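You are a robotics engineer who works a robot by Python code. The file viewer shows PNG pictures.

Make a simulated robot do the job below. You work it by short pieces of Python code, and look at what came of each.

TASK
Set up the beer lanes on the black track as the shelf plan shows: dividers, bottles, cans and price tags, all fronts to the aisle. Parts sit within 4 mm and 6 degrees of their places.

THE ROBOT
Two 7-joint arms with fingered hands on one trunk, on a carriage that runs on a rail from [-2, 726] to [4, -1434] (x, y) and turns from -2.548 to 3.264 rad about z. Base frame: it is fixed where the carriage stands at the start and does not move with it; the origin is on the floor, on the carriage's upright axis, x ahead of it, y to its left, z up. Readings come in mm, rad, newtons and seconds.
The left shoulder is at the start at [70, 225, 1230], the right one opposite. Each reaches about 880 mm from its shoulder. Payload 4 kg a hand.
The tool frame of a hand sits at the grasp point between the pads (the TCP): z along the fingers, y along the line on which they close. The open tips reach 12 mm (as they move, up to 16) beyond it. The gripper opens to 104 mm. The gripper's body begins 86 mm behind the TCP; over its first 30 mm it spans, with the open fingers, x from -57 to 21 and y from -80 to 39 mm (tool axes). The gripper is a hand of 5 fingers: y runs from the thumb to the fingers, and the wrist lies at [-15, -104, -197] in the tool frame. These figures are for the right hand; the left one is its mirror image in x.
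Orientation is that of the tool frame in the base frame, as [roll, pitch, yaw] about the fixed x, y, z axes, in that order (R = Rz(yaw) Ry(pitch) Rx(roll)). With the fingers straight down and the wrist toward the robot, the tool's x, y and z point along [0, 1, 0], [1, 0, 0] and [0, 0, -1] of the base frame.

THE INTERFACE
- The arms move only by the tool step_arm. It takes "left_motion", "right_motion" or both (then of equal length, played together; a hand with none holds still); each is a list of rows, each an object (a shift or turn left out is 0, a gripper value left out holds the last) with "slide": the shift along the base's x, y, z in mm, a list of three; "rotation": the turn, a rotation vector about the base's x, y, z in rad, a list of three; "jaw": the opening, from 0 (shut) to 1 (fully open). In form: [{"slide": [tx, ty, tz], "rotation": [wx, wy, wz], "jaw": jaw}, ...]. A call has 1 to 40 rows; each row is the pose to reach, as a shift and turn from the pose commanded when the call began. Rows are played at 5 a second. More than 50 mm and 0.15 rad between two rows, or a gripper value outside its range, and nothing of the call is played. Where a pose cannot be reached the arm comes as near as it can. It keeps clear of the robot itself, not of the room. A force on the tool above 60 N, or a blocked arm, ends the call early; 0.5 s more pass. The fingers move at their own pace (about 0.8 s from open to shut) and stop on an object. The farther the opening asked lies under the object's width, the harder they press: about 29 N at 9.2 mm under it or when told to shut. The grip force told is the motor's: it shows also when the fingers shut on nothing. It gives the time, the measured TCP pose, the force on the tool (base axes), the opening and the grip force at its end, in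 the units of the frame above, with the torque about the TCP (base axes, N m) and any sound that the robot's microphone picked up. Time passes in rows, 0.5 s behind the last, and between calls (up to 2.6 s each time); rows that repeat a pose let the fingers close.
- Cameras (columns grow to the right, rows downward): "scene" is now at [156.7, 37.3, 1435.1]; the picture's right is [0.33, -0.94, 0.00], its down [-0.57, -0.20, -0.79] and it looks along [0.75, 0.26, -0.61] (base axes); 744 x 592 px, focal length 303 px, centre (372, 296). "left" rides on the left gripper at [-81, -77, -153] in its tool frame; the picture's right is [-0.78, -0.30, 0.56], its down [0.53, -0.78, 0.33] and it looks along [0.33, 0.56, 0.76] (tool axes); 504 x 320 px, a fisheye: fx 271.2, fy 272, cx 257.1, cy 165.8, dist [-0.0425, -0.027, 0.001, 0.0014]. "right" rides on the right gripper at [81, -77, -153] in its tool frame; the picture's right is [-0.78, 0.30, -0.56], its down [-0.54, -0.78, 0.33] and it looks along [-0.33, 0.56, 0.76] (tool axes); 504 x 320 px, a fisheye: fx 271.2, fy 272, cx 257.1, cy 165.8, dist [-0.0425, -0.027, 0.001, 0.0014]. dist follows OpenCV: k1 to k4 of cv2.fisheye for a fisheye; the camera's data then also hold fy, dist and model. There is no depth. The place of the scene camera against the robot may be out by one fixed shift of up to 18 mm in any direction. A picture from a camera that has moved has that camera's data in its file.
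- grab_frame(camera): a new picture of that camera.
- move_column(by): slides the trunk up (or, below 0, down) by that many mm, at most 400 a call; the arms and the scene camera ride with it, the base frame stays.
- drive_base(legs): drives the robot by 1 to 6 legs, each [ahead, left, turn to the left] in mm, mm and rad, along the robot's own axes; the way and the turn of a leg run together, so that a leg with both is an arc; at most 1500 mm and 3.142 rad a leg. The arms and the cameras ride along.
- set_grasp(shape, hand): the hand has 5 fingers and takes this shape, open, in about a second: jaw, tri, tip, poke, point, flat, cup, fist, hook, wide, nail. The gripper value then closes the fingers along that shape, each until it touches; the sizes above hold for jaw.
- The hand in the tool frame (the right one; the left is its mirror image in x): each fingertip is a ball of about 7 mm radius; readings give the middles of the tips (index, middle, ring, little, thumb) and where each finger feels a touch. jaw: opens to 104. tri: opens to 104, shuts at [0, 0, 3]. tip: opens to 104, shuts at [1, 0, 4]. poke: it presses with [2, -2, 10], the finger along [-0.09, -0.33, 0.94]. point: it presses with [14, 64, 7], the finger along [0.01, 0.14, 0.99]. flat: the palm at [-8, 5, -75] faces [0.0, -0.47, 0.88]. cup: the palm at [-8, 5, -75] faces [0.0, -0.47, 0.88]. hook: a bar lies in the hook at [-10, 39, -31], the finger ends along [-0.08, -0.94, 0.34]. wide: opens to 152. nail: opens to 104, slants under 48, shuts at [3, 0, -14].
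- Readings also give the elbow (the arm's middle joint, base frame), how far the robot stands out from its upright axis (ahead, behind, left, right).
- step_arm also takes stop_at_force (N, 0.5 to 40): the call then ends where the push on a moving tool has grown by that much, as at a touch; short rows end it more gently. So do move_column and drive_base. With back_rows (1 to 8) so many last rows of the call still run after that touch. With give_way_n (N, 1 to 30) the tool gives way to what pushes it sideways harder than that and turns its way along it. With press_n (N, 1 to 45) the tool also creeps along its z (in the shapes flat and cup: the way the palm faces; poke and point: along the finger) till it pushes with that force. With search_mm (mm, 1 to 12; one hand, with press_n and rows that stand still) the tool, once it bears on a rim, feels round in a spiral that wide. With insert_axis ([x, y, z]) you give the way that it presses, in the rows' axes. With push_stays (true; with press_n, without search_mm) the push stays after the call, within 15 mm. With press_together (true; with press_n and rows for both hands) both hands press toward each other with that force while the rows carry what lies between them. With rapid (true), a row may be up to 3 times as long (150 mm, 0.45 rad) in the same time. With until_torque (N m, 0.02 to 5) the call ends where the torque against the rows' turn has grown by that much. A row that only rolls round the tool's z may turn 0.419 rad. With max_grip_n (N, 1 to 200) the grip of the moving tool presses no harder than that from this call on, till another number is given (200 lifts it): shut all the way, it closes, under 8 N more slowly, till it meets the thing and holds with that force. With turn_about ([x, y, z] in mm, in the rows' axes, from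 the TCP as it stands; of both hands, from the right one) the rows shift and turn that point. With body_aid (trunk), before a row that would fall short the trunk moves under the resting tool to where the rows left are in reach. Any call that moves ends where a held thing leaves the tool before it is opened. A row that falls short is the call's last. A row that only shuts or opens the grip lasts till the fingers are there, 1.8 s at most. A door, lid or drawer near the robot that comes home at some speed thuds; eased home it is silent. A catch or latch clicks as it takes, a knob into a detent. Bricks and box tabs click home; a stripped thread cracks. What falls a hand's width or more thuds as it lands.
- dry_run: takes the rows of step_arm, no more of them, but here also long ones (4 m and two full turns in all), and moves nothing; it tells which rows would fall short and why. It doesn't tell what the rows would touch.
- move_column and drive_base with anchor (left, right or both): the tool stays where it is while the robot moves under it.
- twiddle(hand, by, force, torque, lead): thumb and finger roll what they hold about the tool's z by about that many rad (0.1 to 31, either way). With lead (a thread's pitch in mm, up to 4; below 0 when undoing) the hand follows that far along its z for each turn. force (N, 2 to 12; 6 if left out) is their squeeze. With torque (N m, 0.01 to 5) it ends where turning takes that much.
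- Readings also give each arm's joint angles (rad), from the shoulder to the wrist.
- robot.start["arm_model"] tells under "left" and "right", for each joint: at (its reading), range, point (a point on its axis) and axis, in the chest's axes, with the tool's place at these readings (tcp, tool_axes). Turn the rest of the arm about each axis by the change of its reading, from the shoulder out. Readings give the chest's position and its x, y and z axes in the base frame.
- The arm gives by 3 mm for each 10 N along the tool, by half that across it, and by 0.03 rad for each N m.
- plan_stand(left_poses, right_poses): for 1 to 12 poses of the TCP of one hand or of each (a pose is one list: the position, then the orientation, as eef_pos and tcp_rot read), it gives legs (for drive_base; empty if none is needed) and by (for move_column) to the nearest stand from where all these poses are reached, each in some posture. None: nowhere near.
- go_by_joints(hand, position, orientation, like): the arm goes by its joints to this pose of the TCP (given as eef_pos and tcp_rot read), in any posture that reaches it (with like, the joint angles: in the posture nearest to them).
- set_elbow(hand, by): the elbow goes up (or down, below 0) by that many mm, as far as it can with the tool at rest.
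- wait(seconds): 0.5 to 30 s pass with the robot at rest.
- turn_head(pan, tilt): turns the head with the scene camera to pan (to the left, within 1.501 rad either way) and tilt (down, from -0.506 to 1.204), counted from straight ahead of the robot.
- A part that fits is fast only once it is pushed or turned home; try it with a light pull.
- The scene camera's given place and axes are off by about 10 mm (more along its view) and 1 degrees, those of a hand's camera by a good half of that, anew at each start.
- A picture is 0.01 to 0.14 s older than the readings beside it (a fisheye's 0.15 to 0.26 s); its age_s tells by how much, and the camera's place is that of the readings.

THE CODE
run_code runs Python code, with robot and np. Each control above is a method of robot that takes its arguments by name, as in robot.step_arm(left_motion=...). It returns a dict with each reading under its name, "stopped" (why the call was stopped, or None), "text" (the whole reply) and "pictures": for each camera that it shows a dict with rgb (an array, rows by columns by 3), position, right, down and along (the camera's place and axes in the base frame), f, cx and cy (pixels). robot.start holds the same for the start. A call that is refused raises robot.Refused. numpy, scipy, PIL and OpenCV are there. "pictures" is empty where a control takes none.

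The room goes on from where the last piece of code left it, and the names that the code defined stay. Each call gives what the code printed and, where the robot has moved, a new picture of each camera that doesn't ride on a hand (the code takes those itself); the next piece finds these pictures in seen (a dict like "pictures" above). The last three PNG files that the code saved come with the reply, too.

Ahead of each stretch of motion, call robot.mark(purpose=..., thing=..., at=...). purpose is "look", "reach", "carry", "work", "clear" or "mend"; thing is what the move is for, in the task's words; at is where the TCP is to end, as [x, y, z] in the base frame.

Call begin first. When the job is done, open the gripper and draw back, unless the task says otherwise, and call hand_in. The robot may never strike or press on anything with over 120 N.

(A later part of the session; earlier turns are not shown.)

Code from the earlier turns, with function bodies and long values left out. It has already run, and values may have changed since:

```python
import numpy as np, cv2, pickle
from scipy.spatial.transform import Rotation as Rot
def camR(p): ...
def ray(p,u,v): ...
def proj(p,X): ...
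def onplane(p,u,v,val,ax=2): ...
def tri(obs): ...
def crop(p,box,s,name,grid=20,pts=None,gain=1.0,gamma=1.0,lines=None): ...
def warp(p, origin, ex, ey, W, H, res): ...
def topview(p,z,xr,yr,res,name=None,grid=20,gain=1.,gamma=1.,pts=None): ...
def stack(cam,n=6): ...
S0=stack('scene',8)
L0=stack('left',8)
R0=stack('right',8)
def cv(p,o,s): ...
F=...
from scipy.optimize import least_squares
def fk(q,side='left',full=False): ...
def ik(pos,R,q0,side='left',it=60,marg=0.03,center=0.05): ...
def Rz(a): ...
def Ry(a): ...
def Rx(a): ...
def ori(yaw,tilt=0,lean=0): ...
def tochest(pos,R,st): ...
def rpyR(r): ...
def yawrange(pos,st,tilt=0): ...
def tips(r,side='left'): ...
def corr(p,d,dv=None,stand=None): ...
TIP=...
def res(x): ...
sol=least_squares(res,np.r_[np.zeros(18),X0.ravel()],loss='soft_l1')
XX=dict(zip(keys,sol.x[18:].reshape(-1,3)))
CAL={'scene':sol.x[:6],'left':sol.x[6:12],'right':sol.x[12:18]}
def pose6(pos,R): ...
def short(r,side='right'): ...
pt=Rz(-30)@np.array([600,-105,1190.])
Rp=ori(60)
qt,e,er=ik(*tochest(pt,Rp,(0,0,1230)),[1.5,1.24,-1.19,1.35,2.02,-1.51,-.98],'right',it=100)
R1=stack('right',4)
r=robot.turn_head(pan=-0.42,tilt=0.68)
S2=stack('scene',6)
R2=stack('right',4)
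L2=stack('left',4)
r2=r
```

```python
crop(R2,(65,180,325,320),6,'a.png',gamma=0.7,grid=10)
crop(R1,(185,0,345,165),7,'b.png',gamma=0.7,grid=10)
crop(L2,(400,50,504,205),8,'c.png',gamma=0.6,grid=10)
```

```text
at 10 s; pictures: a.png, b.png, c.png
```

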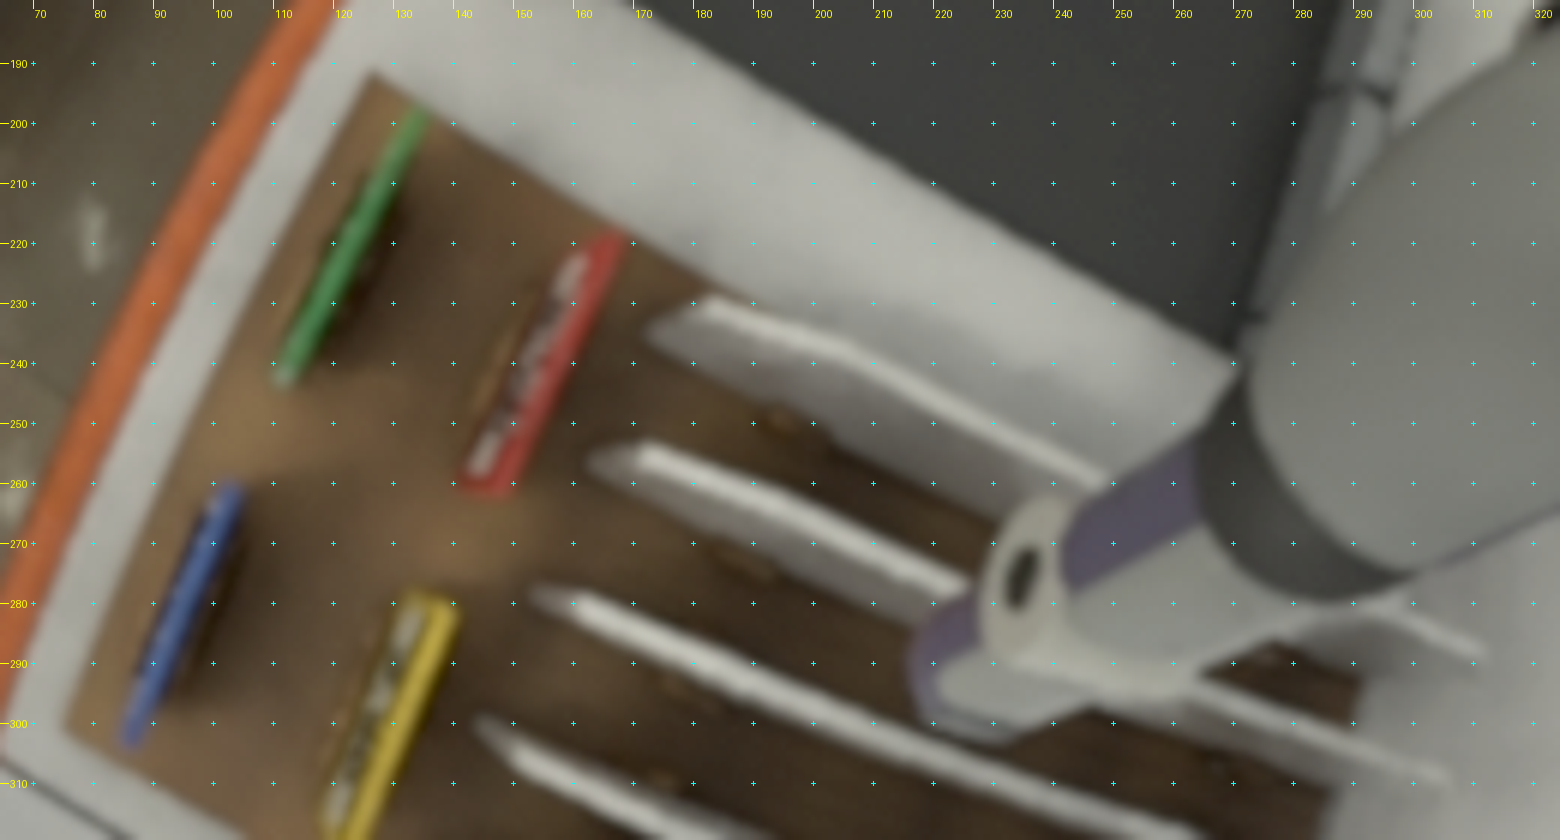

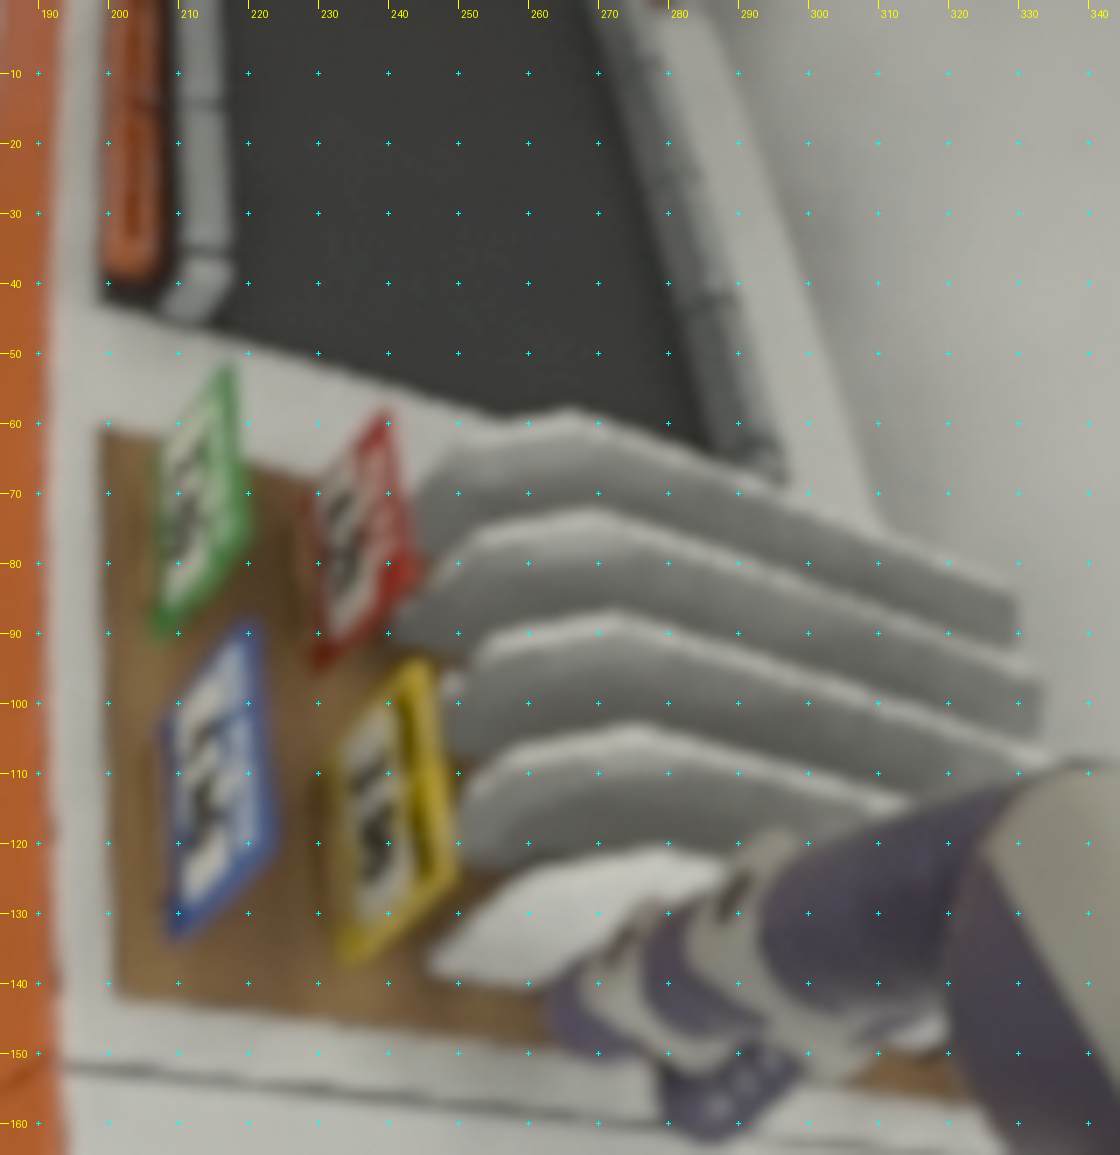

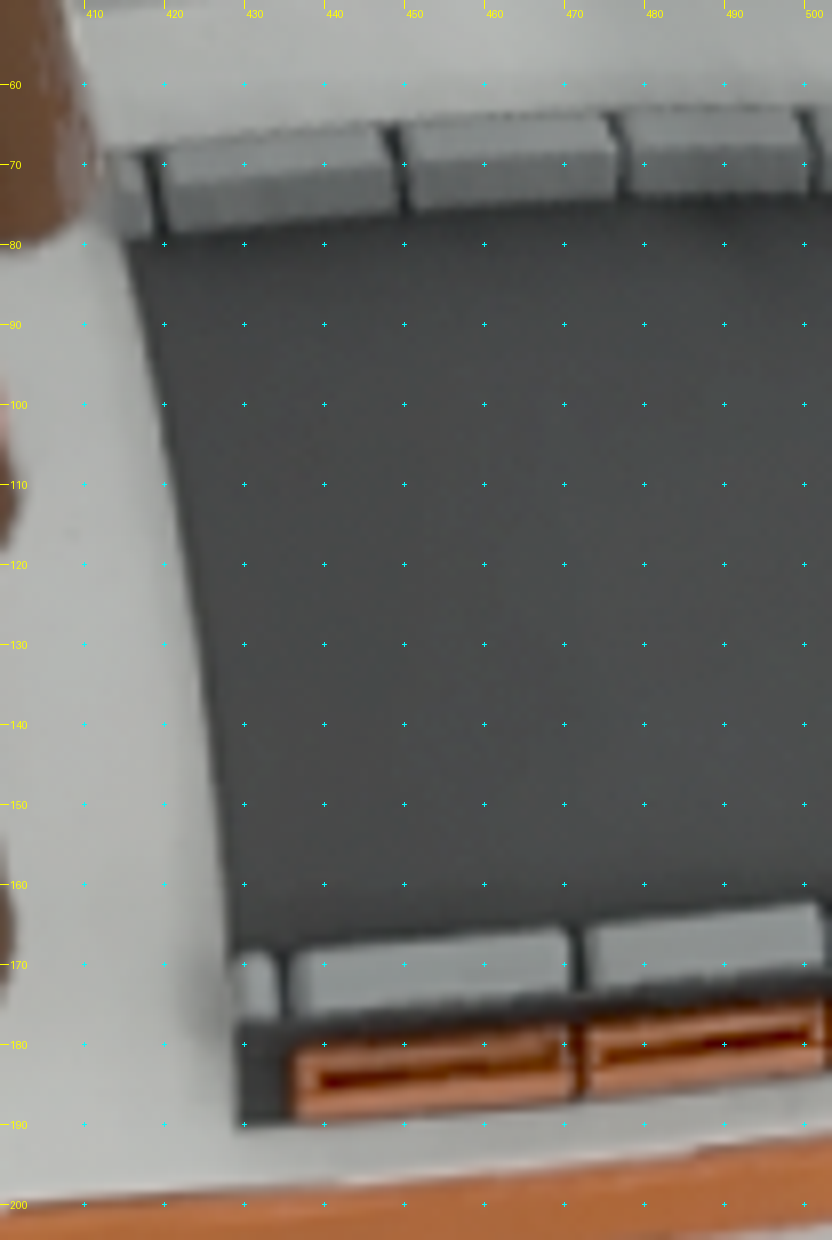

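```python
crop(S2,(0,160,310,345),5,'a.png',gamma=0.7,grid=20)
crop(L2,(180,0,420,210),6,'b.png',gamma=0.7,grid=20)
crop(R2,(330,0,504,200),6,'c.png',gamma=0.7,grid=20)
```

```text
at 10 s; pictures: a.png, b.png, c.png
```

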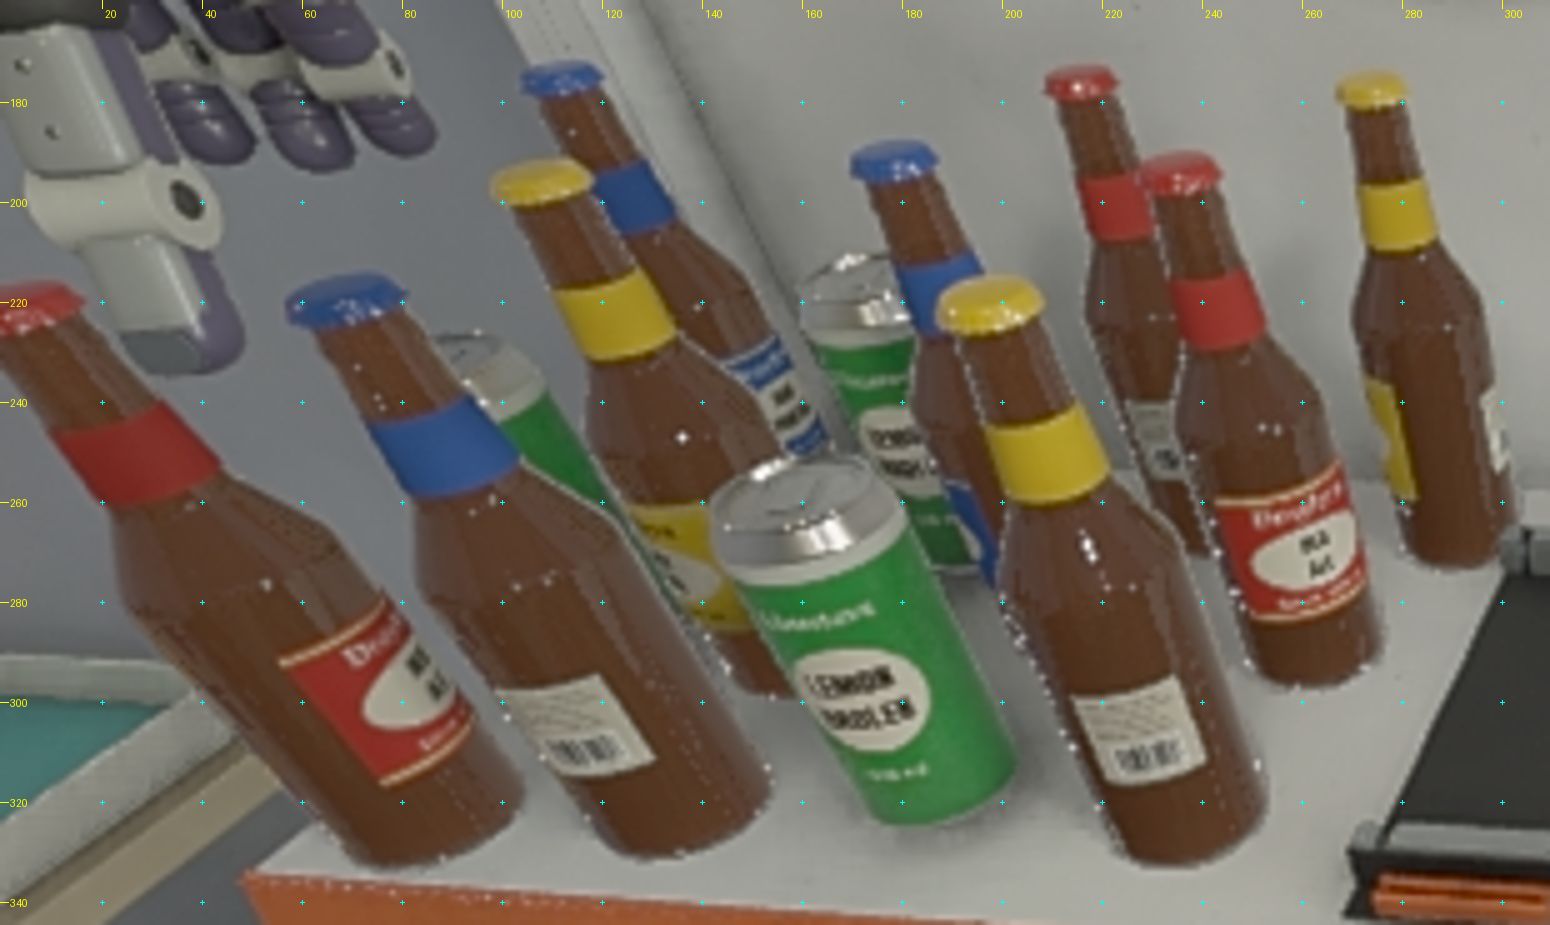

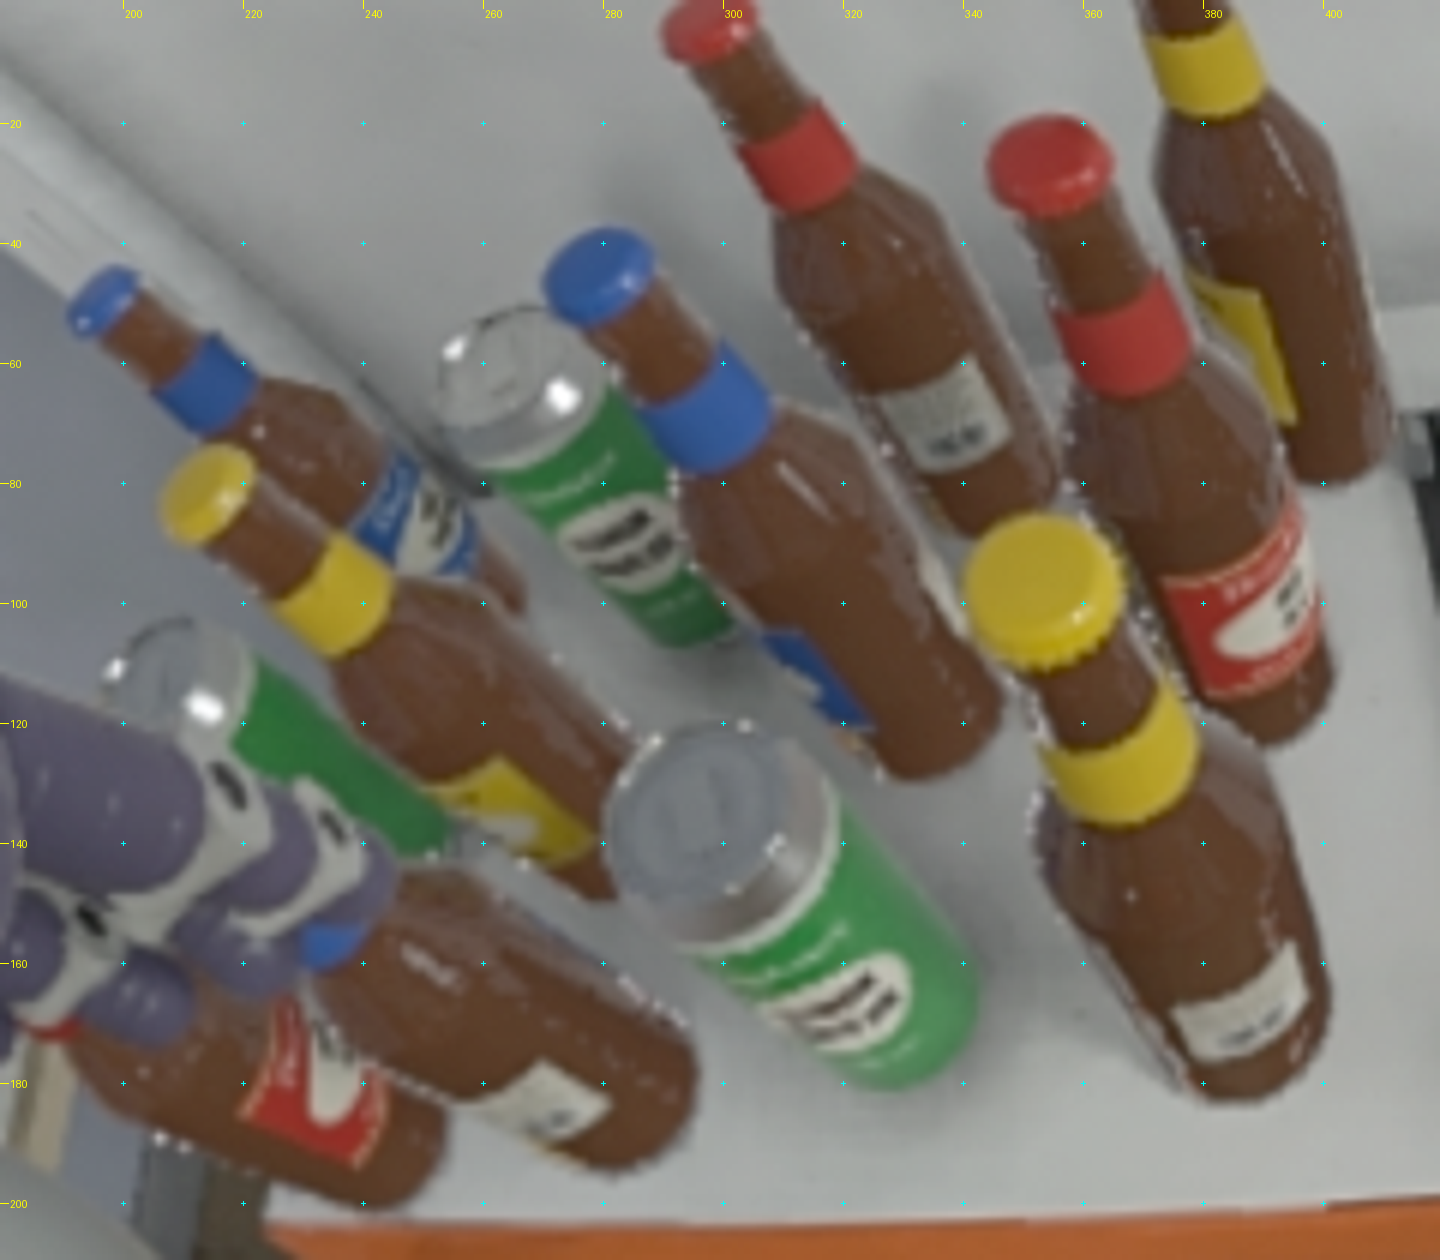

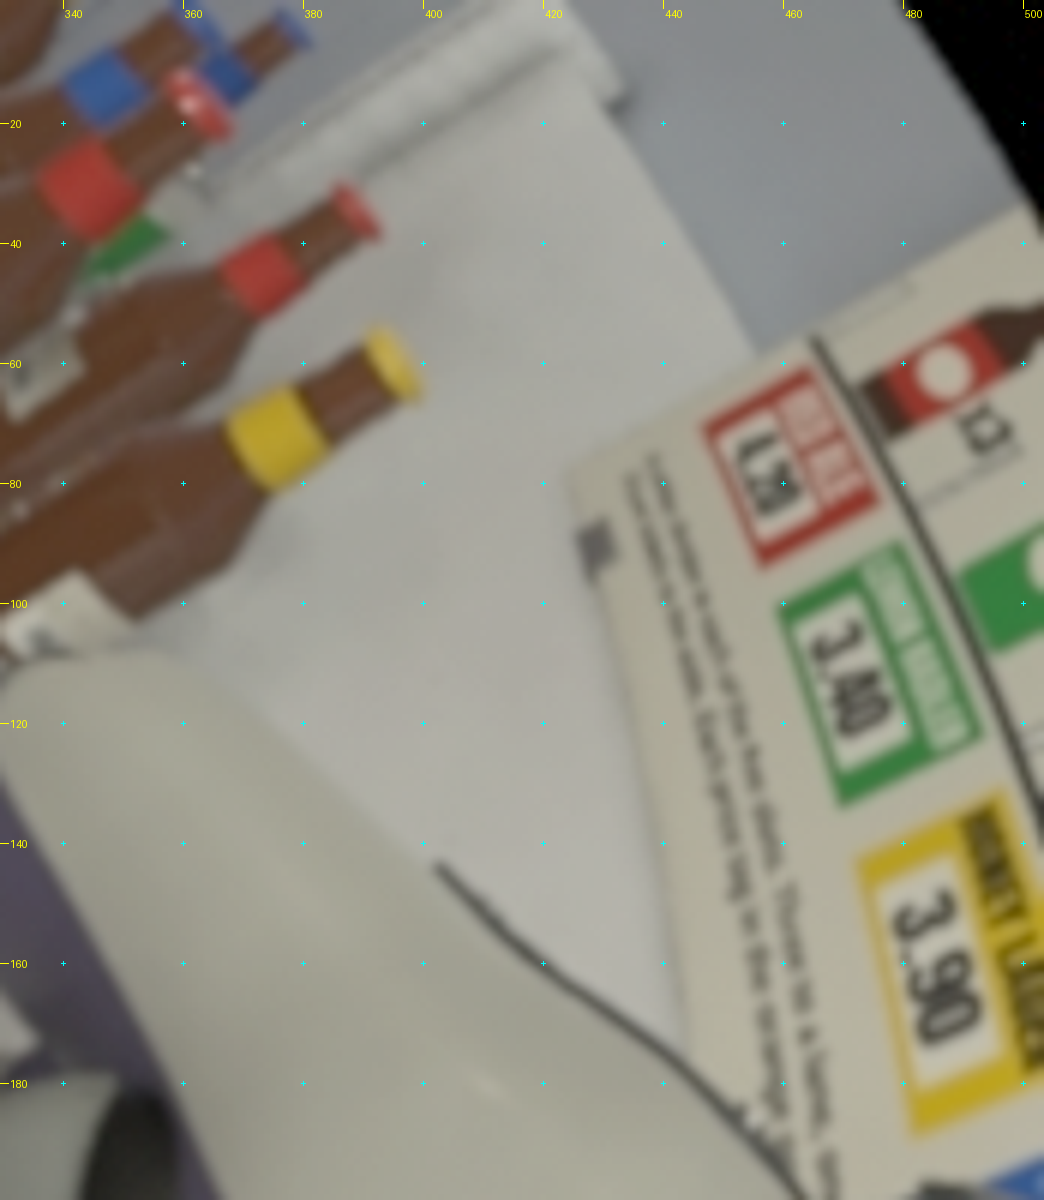

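```python
crop(S2,(260,80,480,165),7,'a.png',gamma=0.7,grid=20)
crop(L0,(80,0,240,120),7,'b.png',gamma=0.7,grid=20)
crop(S0,(340,90,570,185),6,'c.png',gamma=0.7,grid=20)
```

```text
at 10 s; pictures: a.png, b.png, c.png
```

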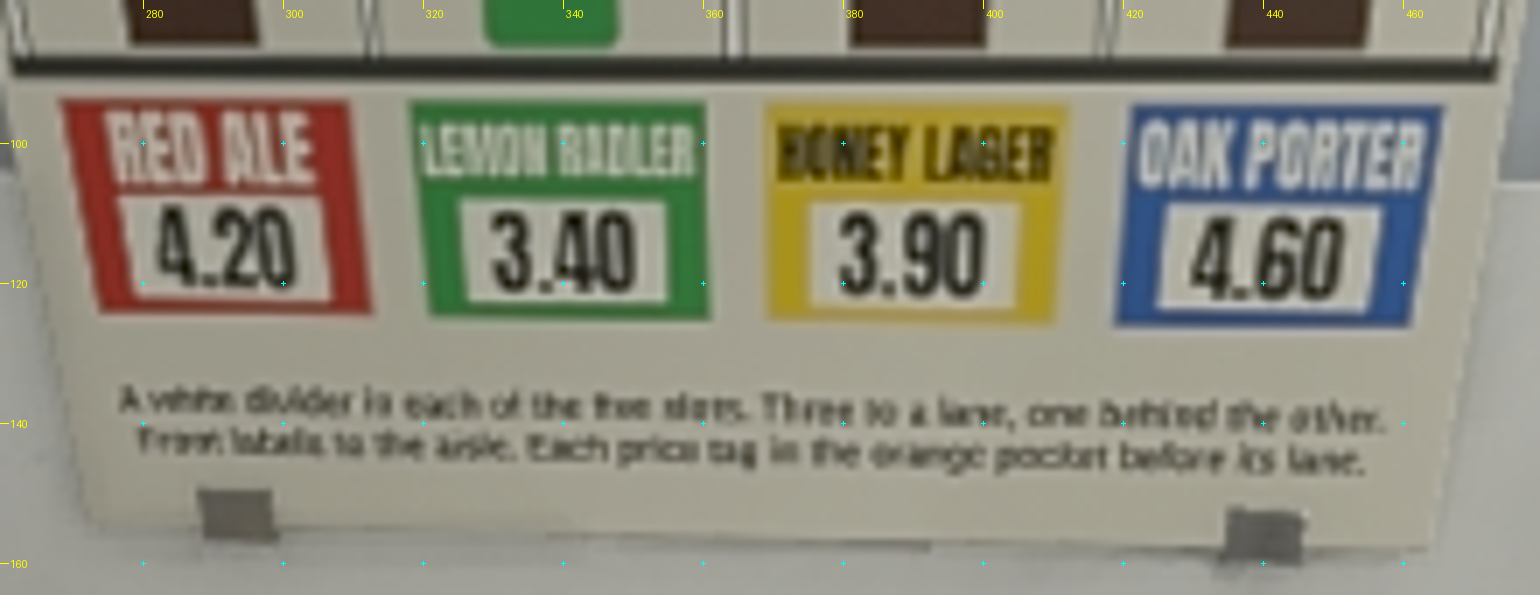

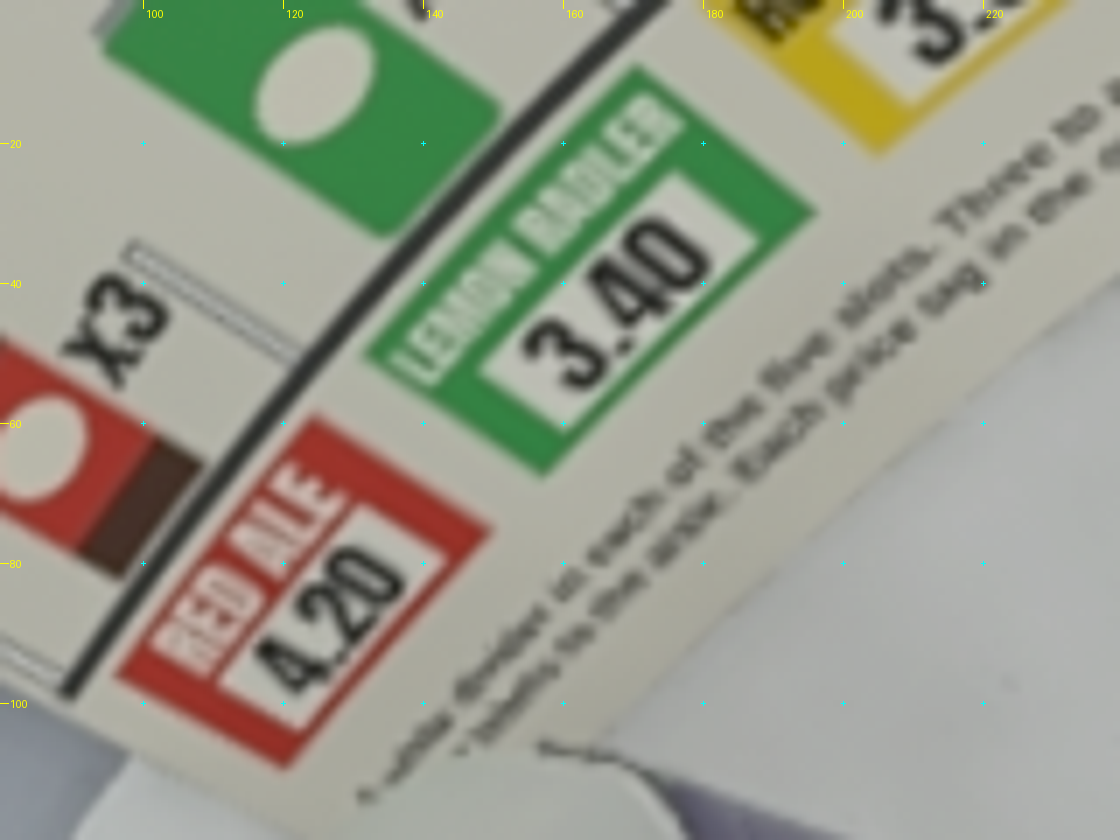

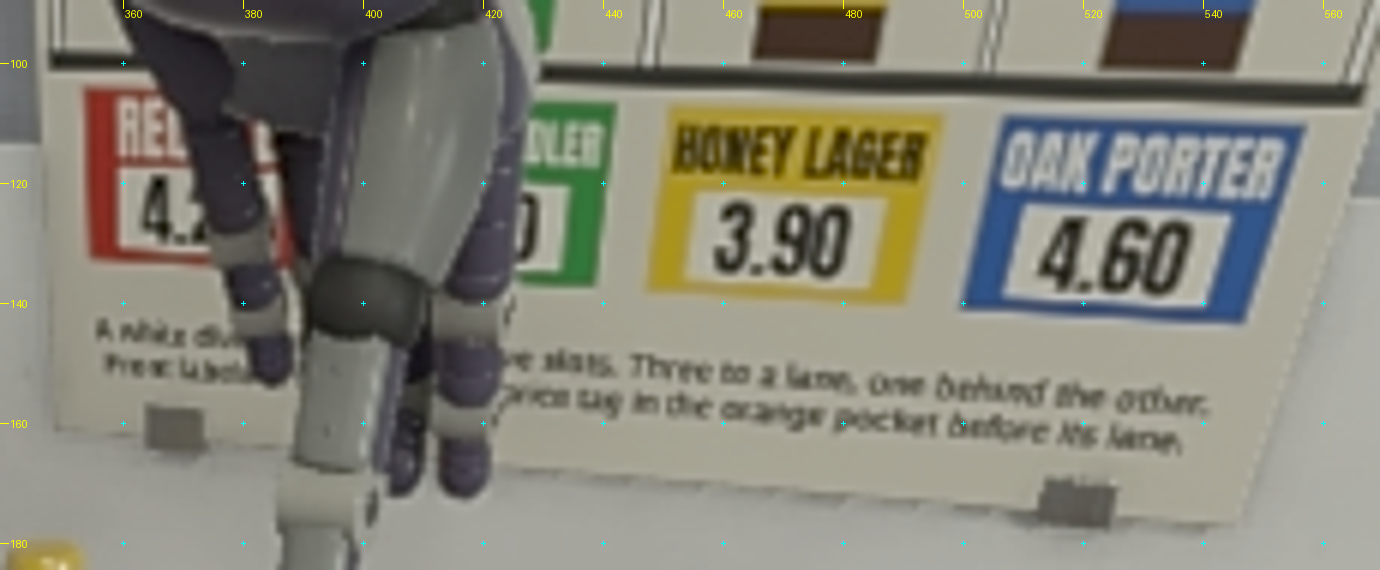

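```python
V={'S0':S0,'L0':L0,'R0':R0,'R1':R1,'S2':S2,'R2':R2,'L2':L2}
HEAD={'S0':0.0,'S2':np.degrees(0.527)}
nm={id(p):k for k,p in V.items()}
OBS=[]
for k,o in F.items():
    for p,u,v in o: OBS.append((nm[id(p)],k,u,v,0.8))
def add(view,o,s,sig=0.5,**pts):
    for k,(X,Y) in pts.items(): OBS.append((view,k,X/s-.5+o[0],Y/s-.5+o[1],sig))
add('S2',(262,250),8,trFR=(1361,837),trFL=(53,748),bs0=(347,200),bs1=(576,212),bs2=(808,224),bs3=(1041,236),bs4=(1279,249),bt0=(347,126),bt1=(578,139),bt2=(809,149),bt3=(1042,160),bt4=(1280,171),fs0=(113,620),fs1=(408,635),fs2=(706,655),fs3=(1008,674),fs4=(1313,694))
add('S2',(430,190),7,boFL=(201,1166),boFR=(867,1213),boBL=(98,526),d1tb=(279,407),d2tb=(379,410),d3tb=(483,413),d4tb=(577,417),d0tf=(264,706),d1tf=(385,715),d2tf=(506,724),d3tf=(628,732),d0m=(260,828),d1m=(384,833),d2m=(506,843),d3m=(631,852),redTL=(257,868),redTR=(486,880),grTL=(286,993),grTR=(522,1006),yeTL=(567,891),yeTR=(798,902),blTL=(620,1015),blTR=(862,1030),grBL=(251,1124),grBR=(472,1140),blBL=(568,1143),blBR=(795,1160))
add('R2',(135,35),6,0.7,trFR=(53,770),fs1=(541,208),fs2=(441,347),fs3=(320,530),fs4=(183,755),bt2=(1025,772),bt3=(972,968))
add('R2',(65,180),6,0.7,boFL=(371,70),boFR=(60,727),d0m=(707,305),d1m=(640,455),d2m=(577,603),d3m=(515,752),d0b=(645,333),d0tf=(845,350),d0tb=(1487,655),d1tb=(1450,778),grTL=(424,107),grTR=(283,385),redTL=(618,232),redTR=(500,492),blTL=(233,481),blTR=(130,748),yeTL=(450,603))
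add('R1',(185,0),7,0.7,trFR=(97,302),boFL=(97,428),boFR=(113,998),grTL=(230,360),grTR=(250,540),grBR=(157,640),blTL=(252,618),blTR=(277,858),blBR=(172,943),redTL=(388,407),redTR=(420,585),yeTL=(425,655),yeTR=(458,878),d0tf=(572,412),d1tf=(598,513),d2tf=(615,615),d3tf=(638,728),d0tb=(1016,597),d1tb=(1046,683),d1m=(475,537),d2m=(493,640),d3m=(513,753),fs4=(205,250),fs3=(203,103))
add('L2',(400,50),8,trFL=(235,1131),bs0=(163,236),bs1=(405,213),bs2=(623,199),bs3=(814,196),bt0=(148,150),bt1=(391,124),bt2=(613,111),bt3=(804,107),fs0=(285,985),fs1=(578,962))
# caps (blob middles)
add('S2',(0,160),5,yF=(991,304),rM=(1181,173),yB=(1372,90),rB=(1081,83),bM=(894,161),yM=(542,182),bB=(562,78),bF=(346,300),shL=(241,873))
add('L2',(180,0),6,yF=(1044,590),rM=(1050,165),rB=(710,28),bM=(599,275),yM=(208,495),bB=(103,302),shL=(262,1222))
add('S0',(135,160),6,yF=(835,343),rM=(1055,216),yB=(1277,141),rB=(966,108),bM=(764,178),shL=(52,848))
add('R2',(330,0),6,0.7,yB=(396,364),rB=(358,211),rM=(200,105),bB=(294,28))
add('L0',(150,100),6,yF=(86,1190))
# poster
add('S2',(260,80),7,0.4,p1a=(59,99),p1b=(349,100),p1c=(374,315),p1d=(99,313),p2a=(409,101),p2b=(706,102),p2c=(711,320),p2d=(430,317),p3a=(765,102),p3b=(1071,103),p3c=(1055,324),p3d=(767,321),p4a=(1131,104),p4b=(1445,105),p4c=(1410,328),p4d=(1114,325))
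add('L0',(80,0),7,0.4,p1a=(113,676),p1b=(315,412),p1c=(495,529),p1d=(286,771),p2a=(362,353),p2b=(636,62),p2c=(819,212),p2d=(542,478),p3d=(878,158))
add('S0',(340,90),6,0.4,p1a=(84,87),p1d=(90,260),p2b=(618,101),p2c=(596,287),p3a=(669,103),p3b=(945,114),p3c=(906,304),p3d=(646,290),p4a=(1003,115),p4b=(1307,125),p4c=(1246,324),p4d=(959,309))
add('R2',(330,0),6,0.6,p1a=(811,364),p1b=(883,506),p1c=(761,570),p1d=(699,426),p2a=(901,538),p2b=(985,741),p2c=(840,808),p2d=(775,603),p3a=(1003,785),p3d=(853,858),p3c=(914,1138))
TIPS=[(nm[id(p)],T,u,v,3.0) for p,T,u,v in TIP]
t2=tips(r2,'right'); TIPS+=[('S2',t2[0],430+104/7,190+355/7,2.),('S2',t2[4],430+625/7,190+352/7,2.)]
t2=tips(r2,'left'); TIPS+=[('S2',t2[0],405/5,160+128/5,3.),('S2',t2[1],316/5,160+140/5,3.),('S2',t2[2],218/5,160+132/5,3.),('S2',t2[4],185/5,160+335/5,3.)]
CAMT={'S':'scene','L':'left','R':'right'}
GZ=[['trFR','trFL'],['boFL','boFR','boBL'],['bs0','bs1','bs2','bs3','bs4'],['bt0','bt1','bt2','bt3','bt4'],['fs0','fs1','fs2','fs3','fs4'],['d0tb','d1tb','d2tb','d3tb','d4tb','d0tf','d1tf','d2tf','d3tf'],['redTL','redTR','grTL','grTR','yeTL','yeTR','blTL','blTR'],['yF','rM','yB','rB','bM','yM','bB','bF'],['p%d%s'%(i,c) for i in range(1,5) for c in 'ab'],['p%d%s'%(i,c) for i in range(1,5) for c in 'cd']]
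def vcam(name,cal,dv=None):
    p=V[name]; q=corr(p,cal[CAMT[name[0]]],dv)
    if name[0]=='S': q['position']=q['position']+Rz(HEAD[name])@cal['shift']
    return q
def runBA(extra=None,X0=None):
    global CAL,DV,XX,sol
    keys=sorted({o[1] for o in OBS}); vs=list(V); ki={k:i for i,k in enumerate(keys)}
    cal0=dict(CAL); cal0.setdefault('shift',np.zeros(3))
    X0=[]
    for k in keys:
        ob=[(vcam(o[0],cal0),o[2],o[3]) for o in OBS if o[1]==k]
        X0.append(tri(ob)[0] if len(ob)>1 else onplane(*ob[0],1222))
    by={v:[o for o in OBS if o[0]==v] for v in vs}
    arr={v:(np.array([ki[o[1]] for o in by[v]],int),np.array([o[2:4] for o in by[v]]).reshape(-1,2),np.array([o[4] for o in by[v]])) for v in vs}
    nv=len(vs)
    def un(x): return {'scene':x[:6],'left':x[6:12],'right':x[12:18],'shift':x[18:21]},x[21:21+6*nv].reshape(nv,6),x[21+6*nv:].reshape(-1,3)
    def res(x):
        cal,dv,X=un(x); r=[]; C={v:vcam(v,cal,dv[i]) for i,v in enumerate(vs)}
        for v in vs:
            I,U,s=arr[v]
            if len(I): r.append(((proj(C[v],X[I])-U)/s[:,None]).ravel())
        for v,T,u,w,s in TIPS: r.append((proj(C[v],T)-[u,w])/s)
        r+=[x[0:6]/[1,1,1,8,8,12],x[6:12]/[.6,.6,.6,4,4,7],x[12:18]/[.6,.6,.6,4,4,7],x[18:21]/8,(dv/[.12,.12,.12,.8,.8,.8]).ravel()]
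        for g in GZ:
            z=X[[ki[k] for k in g],2]; r.append((z-z.mean())/0.5)
        if extra: r.append(extra({k:X[i] for k,i in ki.items()},C))
        return np.concatenate(r)
    x0=np.r_[cal0['scene'],cal0['left'],cal0['right'],cal0['shift'],np.zeros(6*nv),np.ravel(X0)]
    sol=least_squares(res,x0,loss='soft_l1',max_nfev=40)
    CAL,dv,X=un(sol.x); DV=dict(zip(vs,dv)); XX=dict(zip(keys,X))
    cov=np.linalg.inv(sol.jac.T@sol.jac); sd=np.sqrt(np.diag(cov))
    print('cost',sol.cost,len(sol.fun))
    for i,k in enumerate(['scene','left','right','shift']): print(k,CAL[k],'+-',sd[6*i:6*i+6][:len(CAL[k])])
    for v in vs:
        I,U,s=arr[v]; e=proj(vcam(v,CAL,DV[v]),X[I])-U if len(I) else np.zeros((1,2)); print(v,DV[v],'rms',np.sqrt((e**2).mean()).round(2))
    for v,T,u,w,s in TIPS: print(v,(proj(vcam(v,CAL,DV[v]),T)-[u,w]).round(1),end=' ')
    print()
runBA()
for k in XX:
    if k[0]!='p' or k in('p1a','p4c'): print(k,XX[k])
```

```text
cost 143.08699709568825 732
scene [ 0.47  0.1   0.65  6.67 13.35 -4.84] +- [0.2  0.19 0.15 2.1  6.81 5.39]
left [ 0.32 -0.8  -0.18  6.47  2.63  4.72] +- [0.23 0.2  0.18 1.41 1.37 1.66]
right [-0.09 -0.2  -0.22  0.65  4.11 -2.96] +- [0.18 0.22 0.19 1.28 1.47 1.59]
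shift [ 0.78 -1.75 -4.03] +- [2.05 1.8  8.29]
S0 [-0.05 -0.02  0.03  0.05 -0.11  0.12] rms 0.41
L0 [ 0.09  0.02 -0.08  0.09 -0.02 -0.76] rms 0.63
R0 [ 0.33  0.04  0.05 -0.46  0.47 -0.1 ] rms 0.47
R1 [ 0.07 -0.06 -0.04  0.15  0.16  0.14] rms 0.46
S2 [ 0.06  0.   -0.03 -0.09  0.06 -0.16] rms 0.25
R2 [-0.06 -0.16 -0.    0.5   0.09 -0.04] rms 0.36
L2 [-0.04 -0.08  0.09 -0.13 -0.11  0.48] rms 0.23
S0 [-1. -0.] S0 [-0.8  1.2] S0 [-1.5  0.7] S0 [-0.5  1. ] L0 [1.  0.7] L0 [0.2 0.7] L0 [0.6 0.7] L0 [-2.  -3.5] R0 [-1.3  1. ] R0 [-1.1 -0.3] R0 [-1.2  1.2] R0 [ 1.4 -3.8] S2 [-0.8 -1.1] S2 [-0.9 -0.5] S2 [-0.2  0.3] S2 [-0.3  0.6] S2 [-0.7  1.1] S2 [ 0.4 -1.7] 
bB [ 751.67  643.51 1226.55]
bF [ 539.51  541.29 1226.4 ]
bM [ 669.53  442.21 1226.45]
blBL [ 528.67 -181.75 1001.53]
blBR [ 528.49 -237.91 1001.18]
blTL [ 527.95 -180.72 1048.8 ]
blTR [ 529.08 -237.75 1048.4 ]
boBL [816.42 -87.5  999.1 ]
boFL [514.88 -87.55 999.08]
boFR [ 514.94 -251.11  998.89]
bs0 [ 737.21  254.23 1003.65]
bs1 [ 737.62  183.   1003.55]
bs2 [ 737.65  112.53 1003.51]
bs3 [ 737.11   41.93 1003.46]
bs4 [ 738.94  -29.26 1003.45]
bt0 [ 749.14  253.35 1023.04]
bt1 [ 748.6   182.71 1022.93]
bt2 [ 748.47  112.54 1023.04]
bt3 [ 748.57   42.66 1023.  ]
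bt4 [ 748.25  -27.9  1022.95]
d0b [ 594.49 -105.57 1004.39]
d0m [ 593.76 -105.28 1046.78]
d0tb [ 788.   -104.94 1068.83]
d0tf [ 615.78 -105.21 1069.06]
d1m [ 593.74 -137.64 1047.34]
d1tb [ 788.02 -136.4  1068.71]
d1tf [ 617.23 -137.51 1068.94]
d2m [ 594.03 -169.47 1047.02]
d2tb [ 786.76 -168.27 1068.9 ]
d2tf [ 616.22 -169.14 1068.95]
d3m [ 593.86 -201.38 1047.63]
d3tb [ 787.09 -201.05 1068.94]
d3tf [ 615.93 -200.99 1068.92]
d4tb [ 786.09 -231.17 1068.98]
fs0 [ 537.64  252.62 1021.09]
fs1 [ 537.65  181.44 1021.11]
fs2 [ 537.69  110.85 1021.23]
fs3 [ 537.88   40.81 1021.13]
fs4 [ 537.94  -28.89 1021.1 ]
grBL [ 526.36 -100.76 1004.29]
grBR [ 527.63 -156.84 1002.48]
grTL [ 528.03 -101.24 1048.88]
grTR [ 528.92 -158.32 1048.71]
p1a [ 848.23  305.58 1363.68]
p4c [ 842.66  -82.   1309.08]
rB [ 761.08  417.1  1226.58]
rM [ 665.69  329.76 1226.28]
redTL [ 572.46 -101.01 1048.79]
redTR [ 573.06 -157.98 1049.06]
shL [500.32 706.2  998.35]
trFL [514.55 264.24 999.91]
trFR [514.69 -40.2  999.96]
yB [ 762.32  292.12 1226.4 ]
yF [ 555.79  339.71 1225.92]
yM [ 639.45  558.81 1226.37]
yeTL [ 572.77 -180.18 1048.92]
yeTR [ 573.86 -237.45 1048.71]
at 10 s; pictures: none, as the robot has not moved
```

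```python
lib4=r'''
from scipy.spatial.transform import Slerp
from scipy.ndimage import gaussian_filter1d
CMD={}; LAST={}
def sync(r,side):
    CMD[side]=[np.array(r[side+'_eef_pos'],float),rpyR(r[side+'_tcp_rot'])]
def plan(side,wps,v=40.,w=0.12,blend=12.,vend=None):
    # wps: list of (pos, R or None, jaw or None[, speed]); gives absolute rows
    p0,R0=CMD[side]; Ps=[p0]; Rs=[R0]; Js=[JAW[side]]; Vs=[]
    for wp in wps:
        Ps.append(np.array(wp[0],float)); Rs.append(Rs[-1] if wp[1] is None else wp[1]); Js.append(Js[-1] if wp[2] is None else wp[2]); Vs.append(wp[3] if len(wp)>3 else v)
    T=[0]
    for i in range(len(wps)):
        a=Rot.from_matrix(Rs[i+1]@Rs[i].T).magnitude()
        T.append(T[-1]+max(np.linalg.norm(Ps[i+1]-Ps[i])/Vs[i],a/w,abs(Js[i+1]-Js[i])/0.25,0.05))
    T=np.array(T); sg=blend/25.; pad=2*sg
    tt=np.arange(-pad-3,T[-1]+pad+3,0.02); tc=np.clip(tt,0,T[-1])
    Pp=np.stack([np.interp(tc,T,np.array(Ps)[:,k]) for k in range(3)],1); J=np.interp(tc,T,Js)
    Q=Slerp(T,Rot.from_matrix(Rs))(tc).as_quat()
    for i in range(1,len(Q)):
        if Q[i]@Q[i-1]<0: Q[i]*=-1
    if sg>0:
        Pp=gaussian_filter1d(Pp,sg/0.02,axis=0,mode='nearest'); Q=gaussian_filter1d(Q,sg/0.02,axis=0,mode='nearest')
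    t0=-0.8*sg; t1=T[-1]+0.8*sg; n=int(np.ceil(t1-t0)); out=[]
    for t in np.linspace(t0,t1,n+1)[1:-1]:
        i=int(np.argmin(abs(tt-t))); out.append((Pp[i],Rot.from_quat(Q[i]).as_matrix(),float(J[i])))
    out.append((Ps[-1],Rs[-1],Js[-1])); return out
def rel(side,rows):
    p0,R0=CMD[side]; o=[]; jl=JAW[side]
    for p,R,j in rows:
        d={'slide':(p-p0).tolist(),'rotation':Rot.from_matrix(R@R0.T).as_rotvec().tolist()}
        if abs(j-jl)>1e-6: d['jaw']=float(np.clip(j,0,1)); jl=j
        o.append(d)
    return o
def play(side,rows,quiet=False,**kw):
    r=robot.step_arm(**{side+'_motion':rel(side,rows)},**kw); LAST['r']=r
    JAW[side]=rows[-1][2]
    pm=np.array(r[side+'_eef_pos']); Rm=rpyR(r[side+'_tcp_rot'])
    if r['stopped'] or kw.get('press_n') or kw.get('give_way_n'): sync(r,side)
    else: CMD[side]=[rows[-1][0].copy(),rows[-1][1].copy()]
    if not quiet:
        print('t',r['time'],'n',len(rows),'stop',r['stopped'],'pos',pm,'err',pm-rows[-1][0],'rerr(deg)',np.degrees(Rot.from_matrix(Rm@rows[-1][1].T).as_rotvec()),'F',r[side+'_contact_force'],'T',r[side+'_ft_torque'],'w',r[side+'_width'],'gf',r[side+'_gripper_force'])
        for k in r:
            if k not in robot.start and k not in('pictures',): print('    ',k,r[k])
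    return r
def go(side,wps,v=40.,w=0.12,blend=12.,hold=0,**kw):
    rows=plan(side,wps,v,w,blend); rows+= [rows[-1]]*hold
    return play(side,rows,**kw)
def dry(side,wps,v=40.,w=0.12,blend=12.):
    print(robot.dry_run(**{side+'_motion':rel(side,plan(side,wps,v,w,blend))})['text'])
def cam(p,kind):
    q=corr(p,CAL[kind])
    if kind=='scene': q['position']=q['position']+Rz(HEADING)@CAL['shift']
    return q
'''
open('lib4.py','w').write(lib4); exec(lib4)
JAW={'left':1.0,'right':1.0}; HEADING=30.2
sync(r2,'right'); sync(r2,'left')
RG=ori(90)
robot.mark(purpose='reach',thing='first divider',at=[679,-105,1063])
r=go('right',[((679,-105.2,1092),RG,16/104)],v=30)
print(r['right_fingertips'])
S3=stack('scene',4); R3=stack('right',4); r3=r
S3c=cam(S3,'scene'); R3c=cam(R3,'right')
crop(S3c,(420,180,560,340),8,'a.png',gamma=0.7,grid=10,pts=tips(r,'right'))
crop(R3c,(0,0,504,320),3,'b.png',gamma=0.7,pts=list(tips(r,'right'))+[XX[k] for k in XX if k[0] in 'df'])
```

```text
t 11.1 n 5 stop None pos [ 679.1 -105.6 1092.3] err [ 0.1 -0.4  0.3] rerr(deg) [-0.03  0.17 -0.09] F [0.0, -0.5, 0.3] T [-0.01, 0.0, 0.01] w 19.0 gf 4.0
     right joints allow a turn about the tool's z of [3.84, -1.92]
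[[8.8, 14.9, 4.1], [-9.2, 16.8, 3.4], [-25.3, -7.1, -55.2], [-36.0, -7.8, -61.1], [0.3, -18.4, 3.0]]
at 11 s; pictures: scene, a.png, b.png
```

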